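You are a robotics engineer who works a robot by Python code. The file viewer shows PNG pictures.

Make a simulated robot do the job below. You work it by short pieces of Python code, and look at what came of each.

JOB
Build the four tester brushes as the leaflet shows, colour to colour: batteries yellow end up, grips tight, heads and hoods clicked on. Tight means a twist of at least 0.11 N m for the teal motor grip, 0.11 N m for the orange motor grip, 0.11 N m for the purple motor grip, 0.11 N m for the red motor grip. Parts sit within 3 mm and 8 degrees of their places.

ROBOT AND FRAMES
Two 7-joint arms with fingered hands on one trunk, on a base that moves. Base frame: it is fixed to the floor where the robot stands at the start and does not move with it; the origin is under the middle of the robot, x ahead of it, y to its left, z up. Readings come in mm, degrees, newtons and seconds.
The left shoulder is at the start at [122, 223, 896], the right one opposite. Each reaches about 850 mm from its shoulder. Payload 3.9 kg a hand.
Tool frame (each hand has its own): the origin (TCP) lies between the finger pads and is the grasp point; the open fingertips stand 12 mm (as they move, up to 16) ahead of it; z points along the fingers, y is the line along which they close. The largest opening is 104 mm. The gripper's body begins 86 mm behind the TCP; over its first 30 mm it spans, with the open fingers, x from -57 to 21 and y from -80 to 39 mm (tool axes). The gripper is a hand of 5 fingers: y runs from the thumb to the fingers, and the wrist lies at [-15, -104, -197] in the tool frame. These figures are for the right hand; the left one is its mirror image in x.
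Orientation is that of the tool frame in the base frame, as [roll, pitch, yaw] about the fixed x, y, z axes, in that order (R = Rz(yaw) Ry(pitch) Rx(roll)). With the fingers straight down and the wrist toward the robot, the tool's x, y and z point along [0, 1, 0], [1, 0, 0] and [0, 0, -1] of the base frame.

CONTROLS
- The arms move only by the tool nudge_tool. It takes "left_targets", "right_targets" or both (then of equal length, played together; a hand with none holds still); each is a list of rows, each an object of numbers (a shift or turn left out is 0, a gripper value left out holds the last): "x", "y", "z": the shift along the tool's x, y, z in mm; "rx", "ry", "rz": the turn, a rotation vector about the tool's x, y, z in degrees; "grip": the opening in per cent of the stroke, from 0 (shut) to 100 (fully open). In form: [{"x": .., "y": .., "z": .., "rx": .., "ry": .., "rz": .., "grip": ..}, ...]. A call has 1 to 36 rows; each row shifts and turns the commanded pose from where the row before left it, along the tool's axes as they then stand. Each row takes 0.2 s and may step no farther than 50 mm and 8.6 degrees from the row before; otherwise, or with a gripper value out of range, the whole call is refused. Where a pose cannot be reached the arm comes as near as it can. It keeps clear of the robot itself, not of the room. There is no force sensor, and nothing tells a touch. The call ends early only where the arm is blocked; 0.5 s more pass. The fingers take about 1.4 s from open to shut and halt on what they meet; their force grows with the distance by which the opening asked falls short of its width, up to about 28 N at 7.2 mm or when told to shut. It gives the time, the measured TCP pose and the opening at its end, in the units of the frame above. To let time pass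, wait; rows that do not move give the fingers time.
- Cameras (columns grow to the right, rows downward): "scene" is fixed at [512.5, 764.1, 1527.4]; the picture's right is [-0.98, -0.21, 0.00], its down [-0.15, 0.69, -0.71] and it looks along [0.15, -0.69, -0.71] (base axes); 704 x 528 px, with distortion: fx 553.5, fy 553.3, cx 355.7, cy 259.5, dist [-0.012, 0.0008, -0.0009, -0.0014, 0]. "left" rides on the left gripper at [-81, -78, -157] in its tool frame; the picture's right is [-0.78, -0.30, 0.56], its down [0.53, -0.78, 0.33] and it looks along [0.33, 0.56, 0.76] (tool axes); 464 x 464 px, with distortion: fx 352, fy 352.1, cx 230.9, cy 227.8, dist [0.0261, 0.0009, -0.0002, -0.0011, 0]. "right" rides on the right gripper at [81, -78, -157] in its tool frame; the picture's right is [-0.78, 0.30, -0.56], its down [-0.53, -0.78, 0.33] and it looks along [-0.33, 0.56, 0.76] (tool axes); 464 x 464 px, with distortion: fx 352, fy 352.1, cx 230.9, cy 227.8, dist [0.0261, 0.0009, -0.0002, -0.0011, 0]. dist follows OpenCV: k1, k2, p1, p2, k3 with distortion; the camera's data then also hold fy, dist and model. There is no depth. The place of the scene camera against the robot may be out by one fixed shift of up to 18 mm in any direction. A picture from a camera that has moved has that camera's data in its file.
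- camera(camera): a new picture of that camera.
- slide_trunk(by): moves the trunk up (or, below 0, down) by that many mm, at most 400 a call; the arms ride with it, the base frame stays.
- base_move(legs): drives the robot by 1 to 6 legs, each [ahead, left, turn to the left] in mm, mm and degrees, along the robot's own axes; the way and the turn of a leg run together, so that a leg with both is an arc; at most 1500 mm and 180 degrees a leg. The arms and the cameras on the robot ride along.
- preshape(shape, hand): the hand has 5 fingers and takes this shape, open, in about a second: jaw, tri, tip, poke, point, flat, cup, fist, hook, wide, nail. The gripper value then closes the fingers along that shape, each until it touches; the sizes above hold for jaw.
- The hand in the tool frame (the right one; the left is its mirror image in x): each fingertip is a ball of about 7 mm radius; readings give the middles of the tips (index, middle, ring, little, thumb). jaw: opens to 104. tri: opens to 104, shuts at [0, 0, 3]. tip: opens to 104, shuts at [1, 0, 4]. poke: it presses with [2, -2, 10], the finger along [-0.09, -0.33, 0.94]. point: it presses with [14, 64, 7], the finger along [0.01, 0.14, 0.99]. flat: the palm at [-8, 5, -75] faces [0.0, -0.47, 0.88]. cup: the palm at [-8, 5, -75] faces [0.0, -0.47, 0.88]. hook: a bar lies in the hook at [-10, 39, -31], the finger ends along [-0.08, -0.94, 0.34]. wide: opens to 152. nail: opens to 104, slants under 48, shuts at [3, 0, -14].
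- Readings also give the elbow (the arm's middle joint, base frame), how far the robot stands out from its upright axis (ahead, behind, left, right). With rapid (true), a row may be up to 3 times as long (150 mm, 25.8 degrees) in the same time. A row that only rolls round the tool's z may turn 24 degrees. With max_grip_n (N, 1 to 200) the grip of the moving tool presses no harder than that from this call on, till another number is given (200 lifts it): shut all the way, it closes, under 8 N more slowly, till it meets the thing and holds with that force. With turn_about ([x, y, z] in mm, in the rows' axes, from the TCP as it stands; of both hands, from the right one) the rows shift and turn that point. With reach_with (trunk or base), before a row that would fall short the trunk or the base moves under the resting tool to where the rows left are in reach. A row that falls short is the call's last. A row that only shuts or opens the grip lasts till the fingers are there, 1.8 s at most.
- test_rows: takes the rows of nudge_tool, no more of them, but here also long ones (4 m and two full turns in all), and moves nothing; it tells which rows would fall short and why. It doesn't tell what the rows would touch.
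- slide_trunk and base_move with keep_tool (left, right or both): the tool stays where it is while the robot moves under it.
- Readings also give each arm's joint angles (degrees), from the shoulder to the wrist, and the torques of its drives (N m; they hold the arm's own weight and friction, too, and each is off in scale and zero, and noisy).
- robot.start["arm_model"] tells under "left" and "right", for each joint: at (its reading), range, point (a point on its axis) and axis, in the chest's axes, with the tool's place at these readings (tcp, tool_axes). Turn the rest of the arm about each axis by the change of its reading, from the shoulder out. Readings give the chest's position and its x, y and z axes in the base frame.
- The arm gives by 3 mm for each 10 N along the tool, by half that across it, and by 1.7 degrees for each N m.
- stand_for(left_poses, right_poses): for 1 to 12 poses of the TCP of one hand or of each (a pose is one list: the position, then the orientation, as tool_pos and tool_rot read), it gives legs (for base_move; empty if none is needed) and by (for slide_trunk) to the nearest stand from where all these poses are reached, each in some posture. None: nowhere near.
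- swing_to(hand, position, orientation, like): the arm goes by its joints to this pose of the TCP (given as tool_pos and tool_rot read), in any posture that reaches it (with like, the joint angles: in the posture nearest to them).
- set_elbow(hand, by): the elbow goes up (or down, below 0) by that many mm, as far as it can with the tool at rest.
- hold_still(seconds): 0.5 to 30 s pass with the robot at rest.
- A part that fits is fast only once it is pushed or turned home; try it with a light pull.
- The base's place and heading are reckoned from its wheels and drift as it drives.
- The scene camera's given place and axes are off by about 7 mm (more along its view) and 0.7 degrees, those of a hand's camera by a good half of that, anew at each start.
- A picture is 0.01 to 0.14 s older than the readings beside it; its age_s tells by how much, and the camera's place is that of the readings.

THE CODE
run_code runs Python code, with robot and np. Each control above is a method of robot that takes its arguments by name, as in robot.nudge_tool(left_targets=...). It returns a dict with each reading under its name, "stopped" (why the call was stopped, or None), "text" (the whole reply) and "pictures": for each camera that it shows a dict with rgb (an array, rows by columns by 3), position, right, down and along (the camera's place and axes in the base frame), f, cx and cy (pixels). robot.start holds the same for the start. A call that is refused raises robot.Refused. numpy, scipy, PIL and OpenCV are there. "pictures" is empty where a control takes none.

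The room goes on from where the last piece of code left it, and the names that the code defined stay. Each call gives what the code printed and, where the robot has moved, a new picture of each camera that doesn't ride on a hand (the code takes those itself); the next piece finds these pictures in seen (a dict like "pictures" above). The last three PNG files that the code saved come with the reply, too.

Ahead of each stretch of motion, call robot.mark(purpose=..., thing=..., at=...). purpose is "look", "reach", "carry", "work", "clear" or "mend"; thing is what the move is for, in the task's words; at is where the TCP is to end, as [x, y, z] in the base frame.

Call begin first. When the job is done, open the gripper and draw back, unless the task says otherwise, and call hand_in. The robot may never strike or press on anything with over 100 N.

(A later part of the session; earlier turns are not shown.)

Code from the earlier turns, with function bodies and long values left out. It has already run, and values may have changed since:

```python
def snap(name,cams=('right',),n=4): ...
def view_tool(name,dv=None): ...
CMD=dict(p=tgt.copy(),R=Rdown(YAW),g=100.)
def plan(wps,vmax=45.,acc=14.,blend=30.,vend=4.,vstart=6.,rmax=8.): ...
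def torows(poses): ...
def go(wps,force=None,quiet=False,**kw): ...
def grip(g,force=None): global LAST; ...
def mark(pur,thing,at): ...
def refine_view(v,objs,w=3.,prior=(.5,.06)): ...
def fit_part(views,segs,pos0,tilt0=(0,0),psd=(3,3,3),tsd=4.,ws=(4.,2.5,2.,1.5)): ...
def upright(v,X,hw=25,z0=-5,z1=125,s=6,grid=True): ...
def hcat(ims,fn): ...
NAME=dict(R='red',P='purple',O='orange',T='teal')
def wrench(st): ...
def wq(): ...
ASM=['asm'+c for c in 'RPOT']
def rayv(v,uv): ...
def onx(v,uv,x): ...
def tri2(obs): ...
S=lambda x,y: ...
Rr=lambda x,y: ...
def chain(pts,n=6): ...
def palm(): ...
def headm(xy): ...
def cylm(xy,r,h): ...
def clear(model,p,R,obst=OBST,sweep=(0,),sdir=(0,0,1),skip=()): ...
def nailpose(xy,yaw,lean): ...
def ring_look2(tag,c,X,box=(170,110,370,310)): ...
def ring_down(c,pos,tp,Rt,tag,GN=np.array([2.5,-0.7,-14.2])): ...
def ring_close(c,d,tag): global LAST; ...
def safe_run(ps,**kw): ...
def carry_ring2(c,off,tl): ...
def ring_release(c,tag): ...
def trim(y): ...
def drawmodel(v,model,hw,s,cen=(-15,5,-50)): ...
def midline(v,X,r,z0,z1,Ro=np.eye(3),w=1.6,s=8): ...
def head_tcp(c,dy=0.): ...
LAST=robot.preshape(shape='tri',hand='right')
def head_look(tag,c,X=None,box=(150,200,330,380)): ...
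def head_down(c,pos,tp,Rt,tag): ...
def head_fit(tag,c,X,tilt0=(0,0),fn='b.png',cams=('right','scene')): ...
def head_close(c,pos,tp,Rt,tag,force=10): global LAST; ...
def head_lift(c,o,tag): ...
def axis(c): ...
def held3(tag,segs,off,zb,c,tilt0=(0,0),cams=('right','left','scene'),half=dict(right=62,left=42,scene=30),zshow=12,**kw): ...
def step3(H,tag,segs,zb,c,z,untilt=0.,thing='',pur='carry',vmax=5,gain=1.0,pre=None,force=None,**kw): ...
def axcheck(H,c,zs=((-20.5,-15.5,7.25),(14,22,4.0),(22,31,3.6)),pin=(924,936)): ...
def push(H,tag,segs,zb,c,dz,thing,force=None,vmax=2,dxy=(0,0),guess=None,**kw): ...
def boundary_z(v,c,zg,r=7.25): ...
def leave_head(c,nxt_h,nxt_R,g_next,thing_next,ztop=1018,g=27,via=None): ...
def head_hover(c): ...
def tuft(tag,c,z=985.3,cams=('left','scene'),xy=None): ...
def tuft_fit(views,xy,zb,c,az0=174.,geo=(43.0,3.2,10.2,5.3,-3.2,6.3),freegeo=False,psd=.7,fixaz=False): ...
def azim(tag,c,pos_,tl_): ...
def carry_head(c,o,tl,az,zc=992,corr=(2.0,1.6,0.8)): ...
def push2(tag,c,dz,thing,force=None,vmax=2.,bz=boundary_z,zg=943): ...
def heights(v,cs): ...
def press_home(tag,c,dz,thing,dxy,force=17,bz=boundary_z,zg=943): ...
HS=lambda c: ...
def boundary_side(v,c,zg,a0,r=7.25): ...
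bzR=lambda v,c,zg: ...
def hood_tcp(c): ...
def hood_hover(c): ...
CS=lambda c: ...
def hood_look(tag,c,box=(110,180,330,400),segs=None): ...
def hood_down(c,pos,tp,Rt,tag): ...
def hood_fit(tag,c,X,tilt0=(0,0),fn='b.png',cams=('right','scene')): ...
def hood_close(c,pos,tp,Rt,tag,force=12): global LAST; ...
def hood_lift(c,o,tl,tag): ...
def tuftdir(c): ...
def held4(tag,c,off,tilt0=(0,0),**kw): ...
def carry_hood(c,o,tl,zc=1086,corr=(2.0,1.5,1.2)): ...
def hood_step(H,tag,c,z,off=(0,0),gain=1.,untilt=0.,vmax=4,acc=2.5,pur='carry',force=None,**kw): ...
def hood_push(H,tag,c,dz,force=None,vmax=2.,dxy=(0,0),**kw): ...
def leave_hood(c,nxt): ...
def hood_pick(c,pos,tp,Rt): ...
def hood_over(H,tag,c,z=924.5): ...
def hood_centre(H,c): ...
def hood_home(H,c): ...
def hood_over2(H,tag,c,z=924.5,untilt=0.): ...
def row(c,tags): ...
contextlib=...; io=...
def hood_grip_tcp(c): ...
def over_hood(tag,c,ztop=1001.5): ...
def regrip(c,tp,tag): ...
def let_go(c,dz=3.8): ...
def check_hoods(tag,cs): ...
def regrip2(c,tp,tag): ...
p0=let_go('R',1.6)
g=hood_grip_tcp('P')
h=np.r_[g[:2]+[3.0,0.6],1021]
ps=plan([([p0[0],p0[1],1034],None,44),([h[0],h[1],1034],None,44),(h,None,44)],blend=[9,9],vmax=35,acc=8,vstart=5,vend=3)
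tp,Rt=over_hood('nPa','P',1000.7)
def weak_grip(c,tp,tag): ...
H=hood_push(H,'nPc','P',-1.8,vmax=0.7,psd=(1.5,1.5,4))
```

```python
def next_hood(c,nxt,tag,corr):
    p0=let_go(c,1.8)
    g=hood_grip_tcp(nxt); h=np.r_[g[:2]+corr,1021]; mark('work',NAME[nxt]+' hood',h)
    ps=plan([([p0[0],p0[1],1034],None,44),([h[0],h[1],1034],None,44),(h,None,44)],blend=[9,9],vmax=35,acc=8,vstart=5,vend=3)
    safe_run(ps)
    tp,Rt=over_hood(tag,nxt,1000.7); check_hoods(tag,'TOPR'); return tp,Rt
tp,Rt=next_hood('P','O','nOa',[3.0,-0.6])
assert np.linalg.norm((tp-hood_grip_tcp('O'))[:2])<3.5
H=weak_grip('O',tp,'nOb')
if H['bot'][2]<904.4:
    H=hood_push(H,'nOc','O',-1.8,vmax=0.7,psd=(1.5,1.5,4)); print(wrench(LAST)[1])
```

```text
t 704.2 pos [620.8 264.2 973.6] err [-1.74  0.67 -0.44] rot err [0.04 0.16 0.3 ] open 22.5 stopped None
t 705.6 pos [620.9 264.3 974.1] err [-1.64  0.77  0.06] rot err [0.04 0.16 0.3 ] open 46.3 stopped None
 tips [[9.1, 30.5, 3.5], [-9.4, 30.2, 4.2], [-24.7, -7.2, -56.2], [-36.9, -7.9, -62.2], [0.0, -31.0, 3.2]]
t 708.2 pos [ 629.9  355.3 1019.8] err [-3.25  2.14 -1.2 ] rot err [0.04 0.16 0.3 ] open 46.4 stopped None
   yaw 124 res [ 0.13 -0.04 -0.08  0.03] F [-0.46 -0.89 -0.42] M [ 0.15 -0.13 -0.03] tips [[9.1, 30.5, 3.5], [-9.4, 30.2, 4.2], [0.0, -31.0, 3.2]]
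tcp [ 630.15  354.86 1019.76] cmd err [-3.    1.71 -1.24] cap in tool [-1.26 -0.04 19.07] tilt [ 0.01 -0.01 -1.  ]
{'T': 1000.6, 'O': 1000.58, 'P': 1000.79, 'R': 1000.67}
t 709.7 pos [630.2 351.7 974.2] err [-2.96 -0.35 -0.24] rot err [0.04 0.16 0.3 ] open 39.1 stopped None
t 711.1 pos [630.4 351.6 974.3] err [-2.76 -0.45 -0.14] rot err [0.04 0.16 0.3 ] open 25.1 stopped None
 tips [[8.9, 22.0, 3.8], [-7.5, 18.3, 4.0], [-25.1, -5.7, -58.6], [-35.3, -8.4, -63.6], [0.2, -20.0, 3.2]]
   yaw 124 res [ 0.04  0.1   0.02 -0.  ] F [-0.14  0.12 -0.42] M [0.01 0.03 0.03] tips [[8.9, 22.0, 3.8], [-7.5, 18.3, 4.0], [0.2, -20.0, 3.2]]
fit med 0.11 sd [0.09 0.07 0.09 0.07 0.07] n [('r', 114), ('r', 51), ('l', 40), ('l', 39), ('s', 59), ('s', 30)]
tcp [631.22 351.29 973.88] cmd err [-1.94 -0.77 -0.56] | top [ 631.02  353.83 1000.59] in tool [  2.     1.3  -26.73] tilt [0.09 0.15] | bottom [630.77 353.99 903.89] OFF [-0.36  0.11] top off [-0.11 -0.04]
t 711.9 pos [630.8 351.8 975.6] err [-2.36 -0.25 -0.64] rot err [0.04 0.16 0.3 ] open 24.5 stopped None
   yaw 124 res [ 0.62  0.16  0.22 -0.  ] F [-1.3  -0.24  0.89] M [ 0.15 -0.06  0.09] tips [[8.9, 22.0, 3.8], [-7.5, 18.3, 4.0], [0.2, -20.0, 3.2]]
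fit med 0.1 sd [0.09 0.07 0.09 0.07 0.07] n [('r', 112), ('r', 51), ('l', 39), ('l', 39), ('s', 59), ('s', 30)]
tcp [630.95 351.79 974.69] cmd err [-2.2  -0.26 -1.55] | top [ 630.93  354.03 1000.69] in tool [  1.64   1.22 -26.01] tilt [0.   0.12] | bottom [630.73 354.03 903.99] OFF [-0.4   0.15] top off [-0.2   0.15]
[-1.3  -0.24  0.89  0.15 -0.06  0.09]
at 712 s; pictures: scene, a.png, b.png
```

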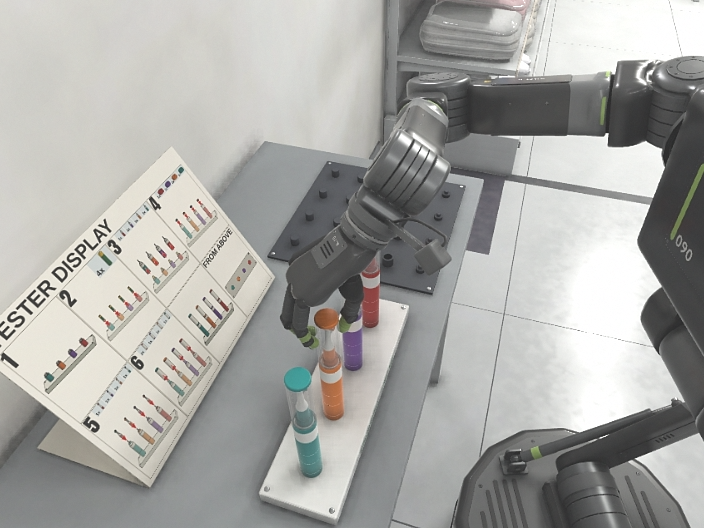

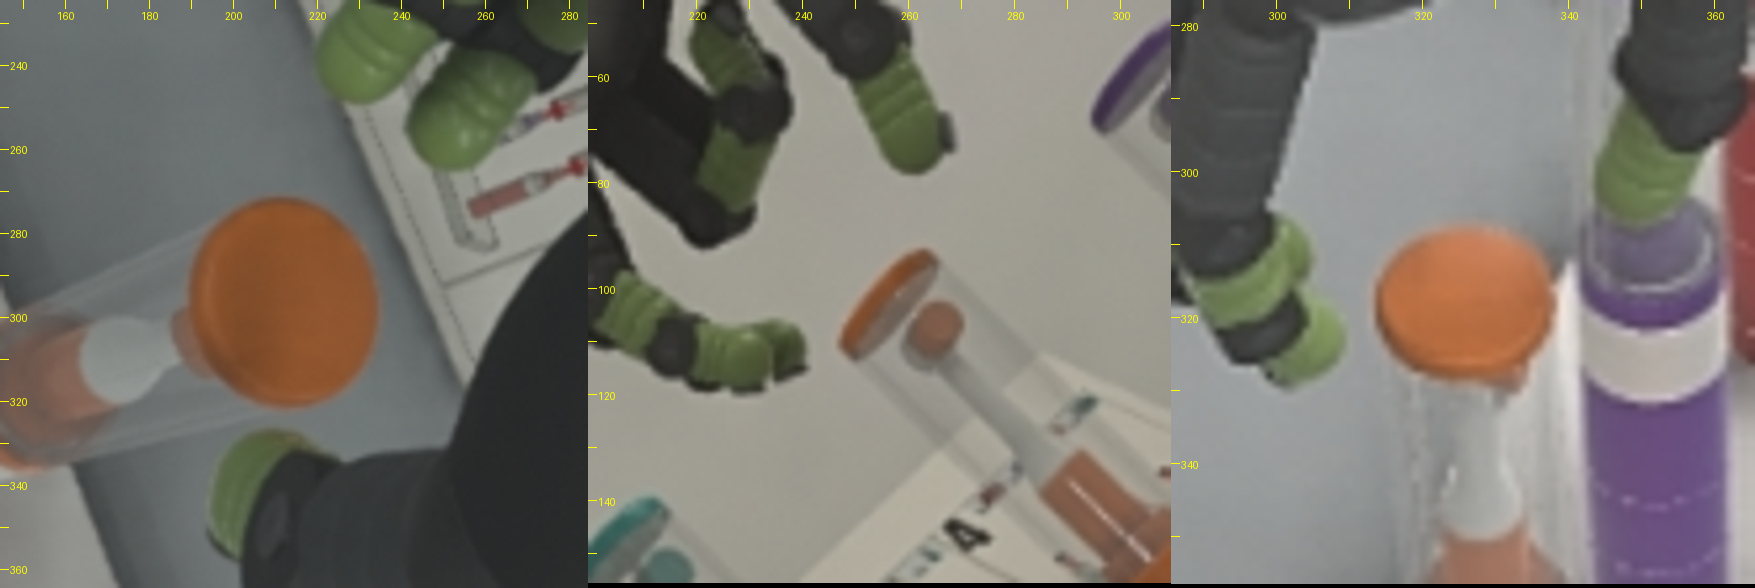

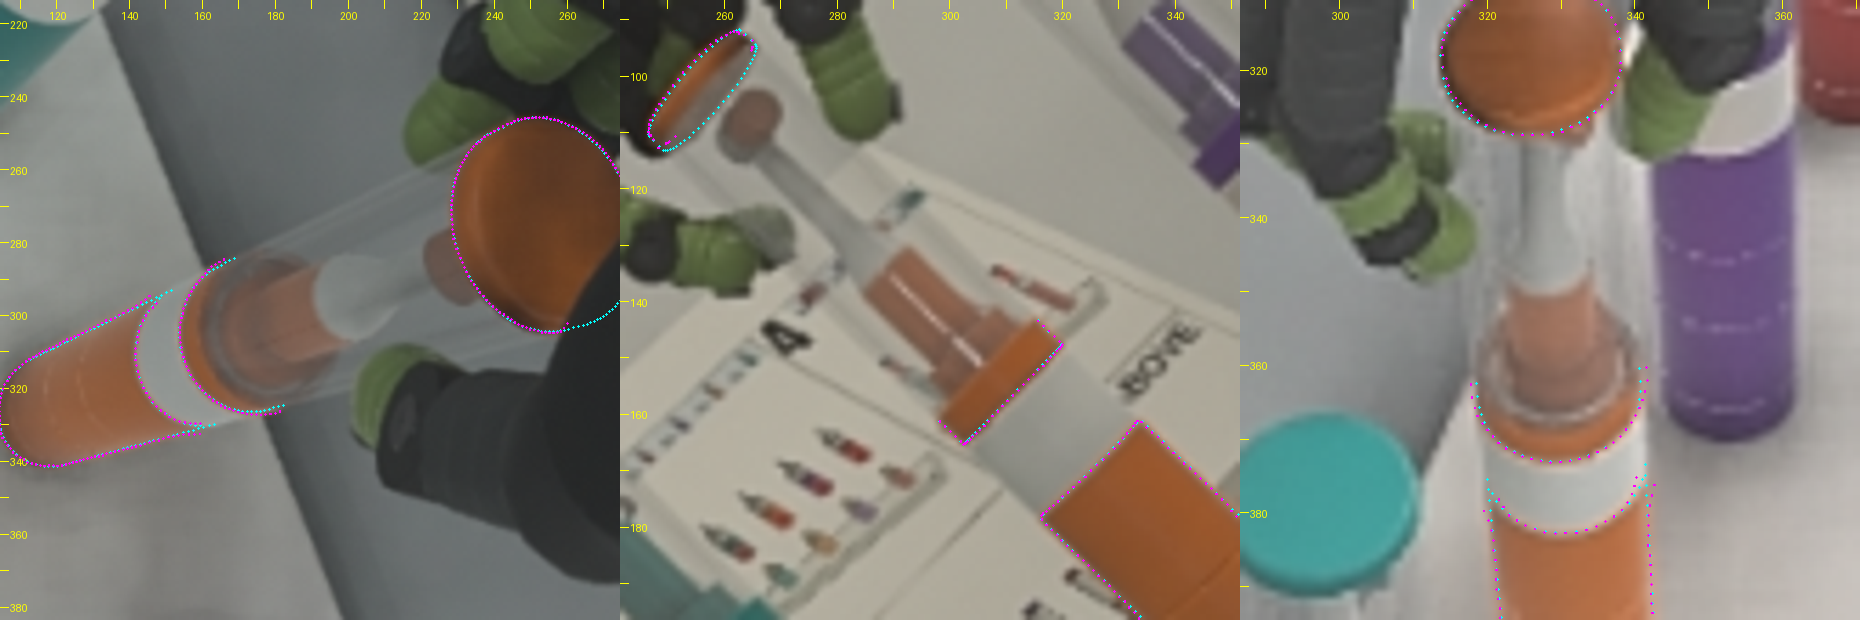

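```python
H=hood_push(H,'nOd','O',-1.2,vmax=0.7,psd=(1.5,1.5,4)); print(wrench(LAST)[1])
assert H['bot'][2]<904.3 and wrench(LAST)[1][2]>1.8
tp,Rt=next_hood('O','T','nTa',[3.4,-0.6])
assert np.linalg.norm((tp-hood_grip_tcp('T'))[:2])<3.5
H=weak_grip('T',tp-[0.4,0.6,0],'nTb')
if H['bot'][2]<904.4:
    H=hood_push(H,'nTc','T',-2.2,vmax=0.7,psd=(1.5,1.5,4)); print(wrench(LAST)[1])
```

```text
t 712.6 pos [630.8 352.2 976. ] err [-2.36  0.15 -1.44] rot err [0.04 0.16 0.2 ] open 24.1 stopped None
   yaw 124 res [0.75 0.21 0.38 0.01] F [-1.3  -0.15  2.56] M [0.15 0.1  0.17] tips [[8.9, 22.0, 3.8], [-7.5, 18.3, 4.0], [-0.5, -20.5, 3.6]]
fit med 0.09 sd [0.09 0.06 0.09 0.07 0.07] n [('r', 112), ('r', 52), ('l', 36), ('l', 39), ('s', 59), ('s', 30)]
tcp [630.95 352.2  975.03] cmd err [-2.21  0.15 -2.4 ] | top [ 630.98  354.08 1000.67] in tool [  1.32   1.07 -25.65] tilt [0.   0.12] | bottom [630.77 354.08 903.97] OFF [-0.36  0.2 ] top off [-0.16  0.2 ]
[-1.3  -0.15  2.56  0.15  0.1   0.17]
t 713.1 pos [630.8 352.1 975.5] err [-2.36  0.05 -0.14] rot err [0.09 0.07 0.3 ] open 24.1 stopped None
t 714.5 pos [630.3 352.2 975.2] err [-2.86  0.15 -0.44] rot err [0.04 0.16 0.3 ] open 45.2 stopped None
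 tips [[8.7, 29.7, 4.1], [-8.3, 30.1, 4.7], [-24.6, -7.6, -54.9], [-35.5, -8.2, -61.8], [0.1, -30.9, 3.5]]
t 716.5 pos [ 640.   442.2 1020.5] err [-3.34 -0.45 -0.5 ] rot err [0.04 0.16 0.3 ] open 45.3 stopped None
   yaw 124 res [ 0.21 -0.06  0.1   0.03] F [-0.34 -0.28 -1.25] M [ 0.23 -0.22 -0.  ] tips [[8.7, 29.7, 4.1], [-8.3, 30.1, 4.7], [0.1, -30.9, 3.5]]
tcp [ 640.5   442.98 1019.68] cmd err [-2.84  0.32 -1.32] cap in tool [ 0.2   0.3  18.98] tilt [ 0.   -0.01 -1.  ]
{'T': 1000.49, 'O': 1000.55, 'P': 1000.74, 'R': 1000.7}
t 717.9 pos [639.8 444.7 974.4] err [-3.38  1.17 -0.12] rot err [0.04 0.16 0.3 ] open 38.5 stopped None
t 719.1 pos [639.7 444.5 974.3] err [-3.48  0.97 -0.22] rot err [0.04 0.16 0.3 ] open 22.4 stopped None
 tips [[8.9, 17.5, 3.6], [-7.4, 19.2, 4.2], [-25.6, -6.7, -57.2], [-37.4, -7.7, -64.4], [0.5, -20.7, 3.0]]
   yaw 124 res [0.05 0.05 0.03 0.02] F [-0.12 -0.21 -0.19] M [0.08 0.01 0.03] tips [[8.9, 17.5, 3.6], [-7.4, 19.2, 4.2], [0.5, -20.7, 3.0]]
fit med 0.1 sd [0.08 0.06 0.07 0.06 0.06] n [('r', 77), ('r', 42), ('l', 21), ('l', 37), ('s', 63), ('s', 26)]
tcp [639.75 443.89 973.41] cmd err [-3.42  0.36 -1.12] | top [ 640.86  443.18 1000.74] in tool [ -1.44   0.5  -27.33] tilt [0.16 0.12] | bottom [640.66 443.45 904.05] OFF [-0.26  0.08] top off [-0.06 -0.2 ]
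t 720.0 pos [639.7 443.9 975. ] err [-3.48  0.37 -1.72] rot err [-0.1   0.18  0.4 ] open 22.5 stopped None
   yaw 124 res [ 0.39 -0.2   0.25  0.03] F [-0.24 -0.49  2.37] M [ 0.16 -0.07  0.05] tips [[8.9, 17.5, 3.6], [-7.4, 19.2, 4.2], [0.5, -20.7, 3.0]]
fit med 0.1 sd [0.08 0.06 0.07 0.06 0.06] n [('r', 74), ('r', 43), ('l', 21), ('l', 38), ('s', 65), ('s', 27)]
tcp [640.03 443.75 973.18] cmd err [-3.15  0.22 -3.54] | top [ 640.53  443.12 1000.68] in tool [ -1.03   0.03 -27.49] tilt [ 0.17 -0.05] | bottom [640.62 443.4  903.98] OFF [-0.29  0.03] top off [-0.38 -0.25]
[-0.24 -0.49  2.37  0.16 -0.07  0.05]
at 720 s; pictures: scene, a.png, b.png
```

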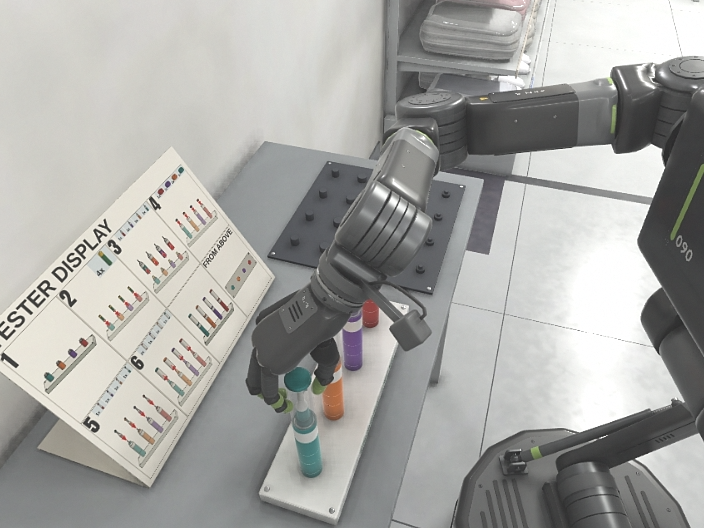

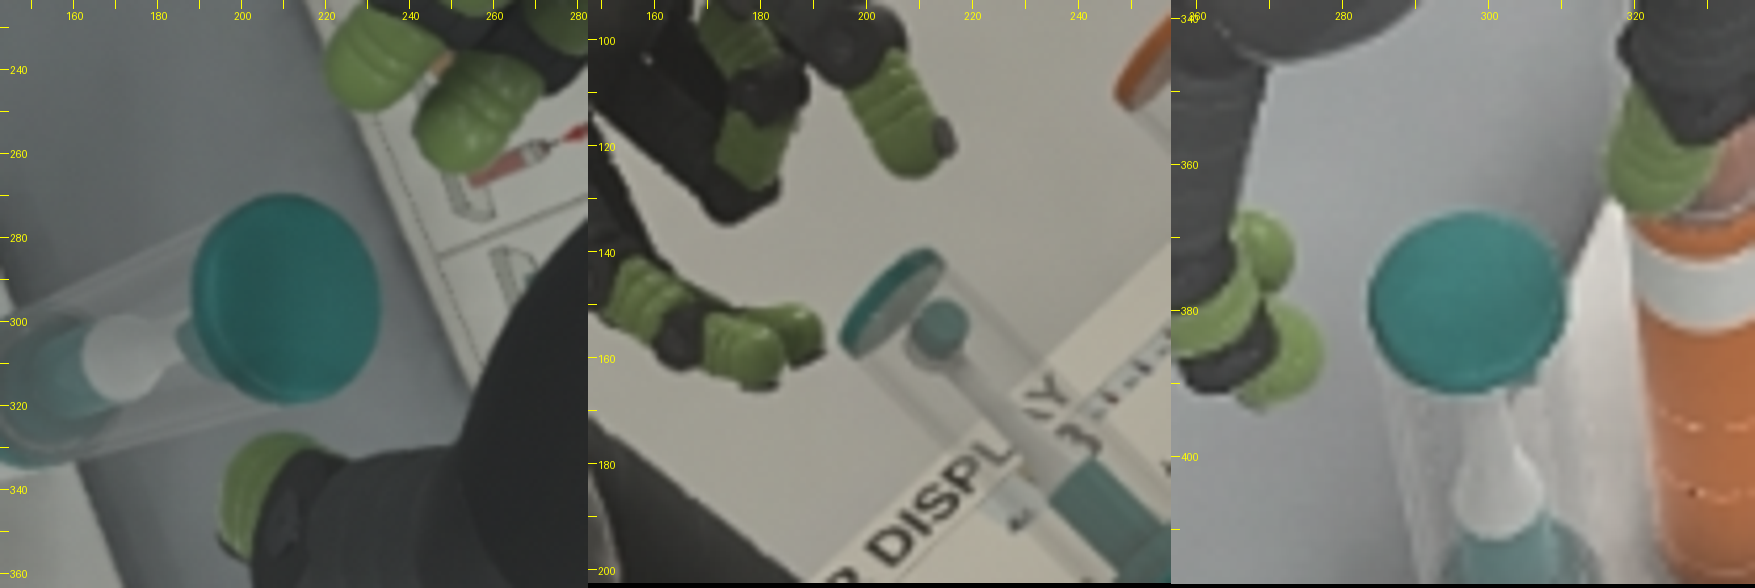

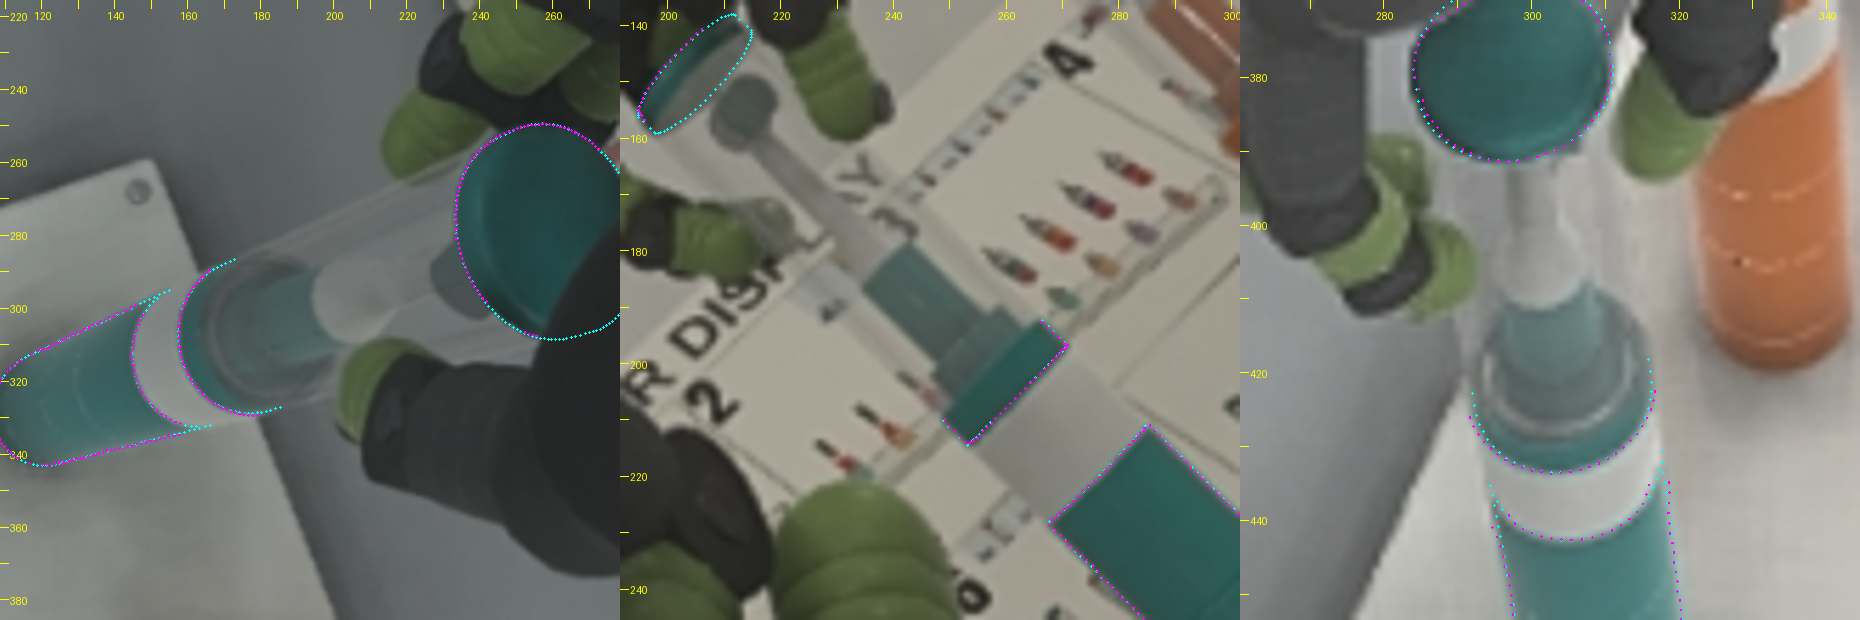

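```python
p0=let_go('T',2.0)
end=np.array([500.,170,1075]); mark('clear','teal hood',end)
ps=plan([([p0[0],p0[1],1042],None,44),([600,375,1060],None,70),(end,None,100)],blend=[10,40],vmax=40,acc=8,vstart=5,vend=3)
print(np.round([a[0] for a in ps]).astype(int).tolist())
t=robot.test_rows(right_targets=torows(ps))['text']; print(t[:300])
if not t.startswith('every row'):
    end=np.array([625.,10,1045]); mark('clear','teal hood',end)
    ps=plan([([p0[0],p0[1],1042],None,44),([628,120,1045],None,60),(end,None,100)],blend=[10,40],vmax=46,acc=8,vstart=5,vend=3)
safe_run(ps)
snap('end',('left','scene','right'),n=8)
with contextlib.redirect_stdout(io.StringIO()):
    refine_view('end_left',ASM); refine_view('end_scene',ASM)
for c in 'TOPR':
    with contextlib.redirect_stdout(io.StringIO()):
        pos,tl,M=fit_part(['end_left','end_scene'],CS(c),np.r_[axis(c),1000.7],(0,0),psd=(1.5,1.5,4),tsd=2)
    print(c,'hood top',pos,'off',pos[:2]-axis(c),'tilt',tl,'head line %.2f grip line %.2f'%(boundary_z('end_left',c,942.5),boundary_z('end_left',c,881,14.5)))
hcat([upright('end_left',np.r_[axis(c),903],24,-128,108,4.2) for c in 'TOPR'],'a.png')
```

```text
t 720.6 pos [640.1 444.2 974.7] err [-3.08  0.67 -0.02] rot err [-0.05  0.1   0.4 ] open 22.5 stopped None
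t 722.0 pos [640.  444.1 974.7] err [-3.18  0.57 -0.02] rot err [-0.05  0.1   0.4 ] open 43.7 stopped None
 tips [[9.1, 30.0, 4.5], [-7.7, 30.1, 3.8], [-25.2, -7.6, -55.3], [-35.6, -7.8, -62.1], [-0.1, -30.8, 3.7]]
[[643, 444, 983], [643, 444, 999], [643, 444, 1022], [636, 432, 1045], [617, 401, 1053], [598, 368, 1059], [580, 334, 1063], [563, 300, 1065], [547, 266, 1068], [531, 233, 1070], [518, 208, 1072], [509, 188, 1074], [503, 176, 1075], [500, 170, 1075]]
every row is in reach
right fingertips at the last pose, as now bent (base frame): [[517.0, 194.0, 1070.0], [527.0, 180.0, 1070.0], [506.0, 145.0, 1129.0], [511.0, 136.0, 1136.0], [472.0, 152.0, 1071.0]]
t 725.3 pos [ 496.5  169.5 1073. ] err [-3.5 -0.5 -2. ] rot err [0.17 0.13 0.2 ] open 98.7 stopped None
T hood top [ 641.    442.95 1000.46] off [ 0.09 -0.42] tilt [0.32 0.23] head line 942.51 grip line 880.66
O hood top [ 631.15  353.56 1000.49] off [ 0.02 -0.31] tilt [0.32 0.21] head line 942.75 grip line 880.54
P hood top [ 621.11  264.14 1000.85] off [-0.13 -0.32] tilt [0.37 0.19] head line 942.71 grip line 880.78
R hood top [ 611.4   174.69 1000.78] off [-0.01 -0.37] tilt [0.42 0.32] head line 942.86 grip line 880.84
at 725 s; pictures: scene, a.png
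```

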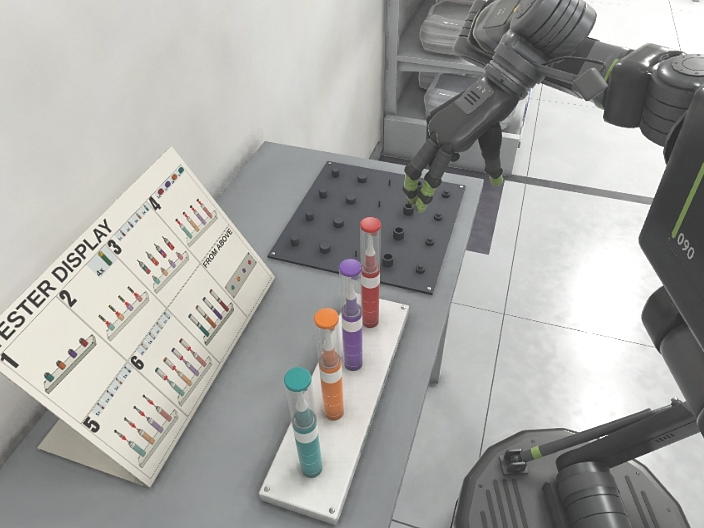

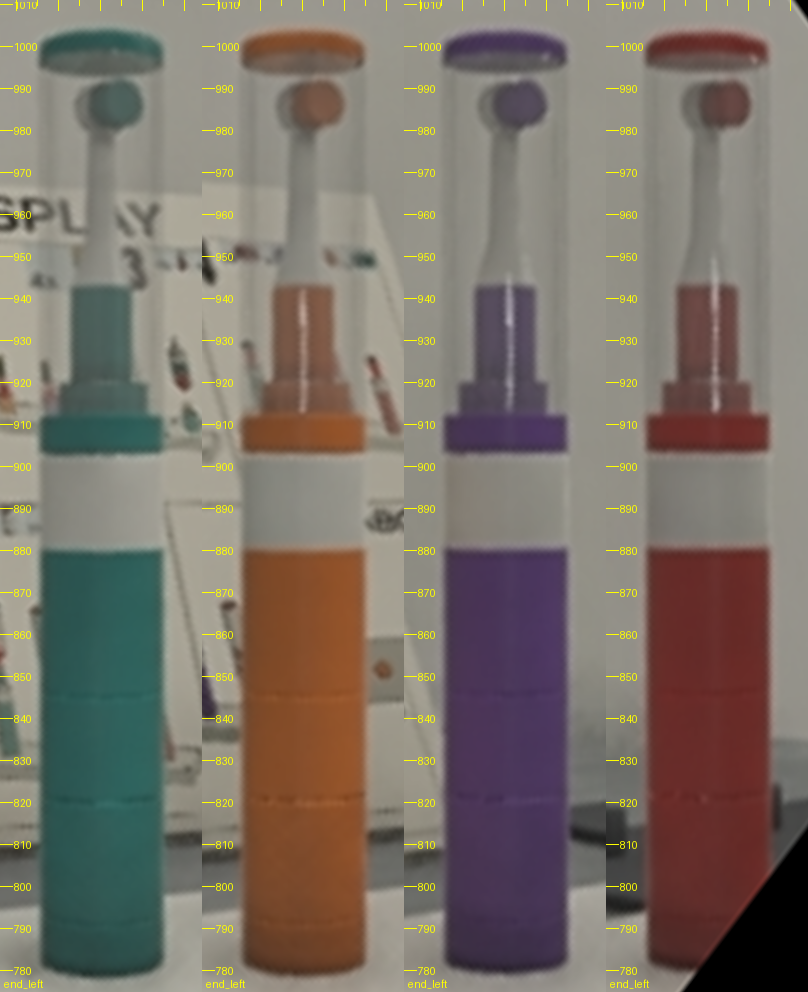

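```python
lp=LAST['left_tool_pos']; print(lp,LAST['left_tool_rot'])
robot.mark(purpose='clear',thing='tester brushes',at=[float(x) for x in lp])
r=robot.preshape(shape='jaw',hand='left'); LAST=r
print(r['stopped'],{k:r[k] for k in r if 'open' in k},r['left_tool_pos'],r['right_tool_pos'])
```

```text
[449.3, 581.7, 881.4] [128.1, -10.5, 50.8]
None {'left_opening': 95.7, 'right_opening': 98.7} [449.4, 581.7, 881.4] [497.4, 168.9, 1073.6]
at 726 s; pictures: scene
```

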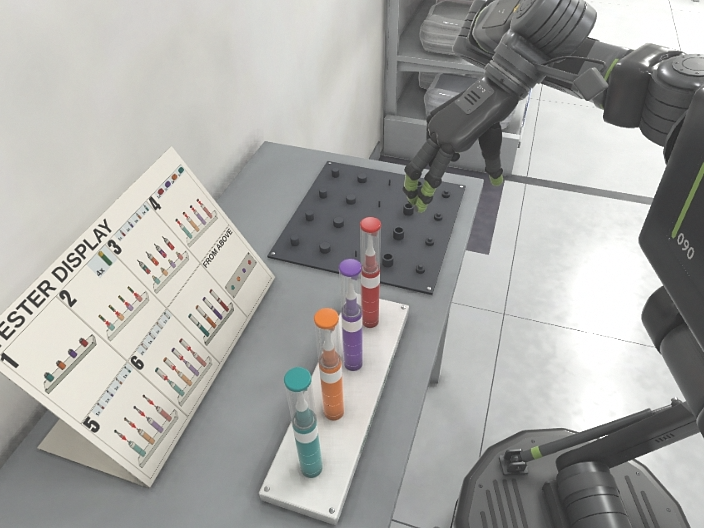

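Request:
hand_in()

```text
Handed in.
```

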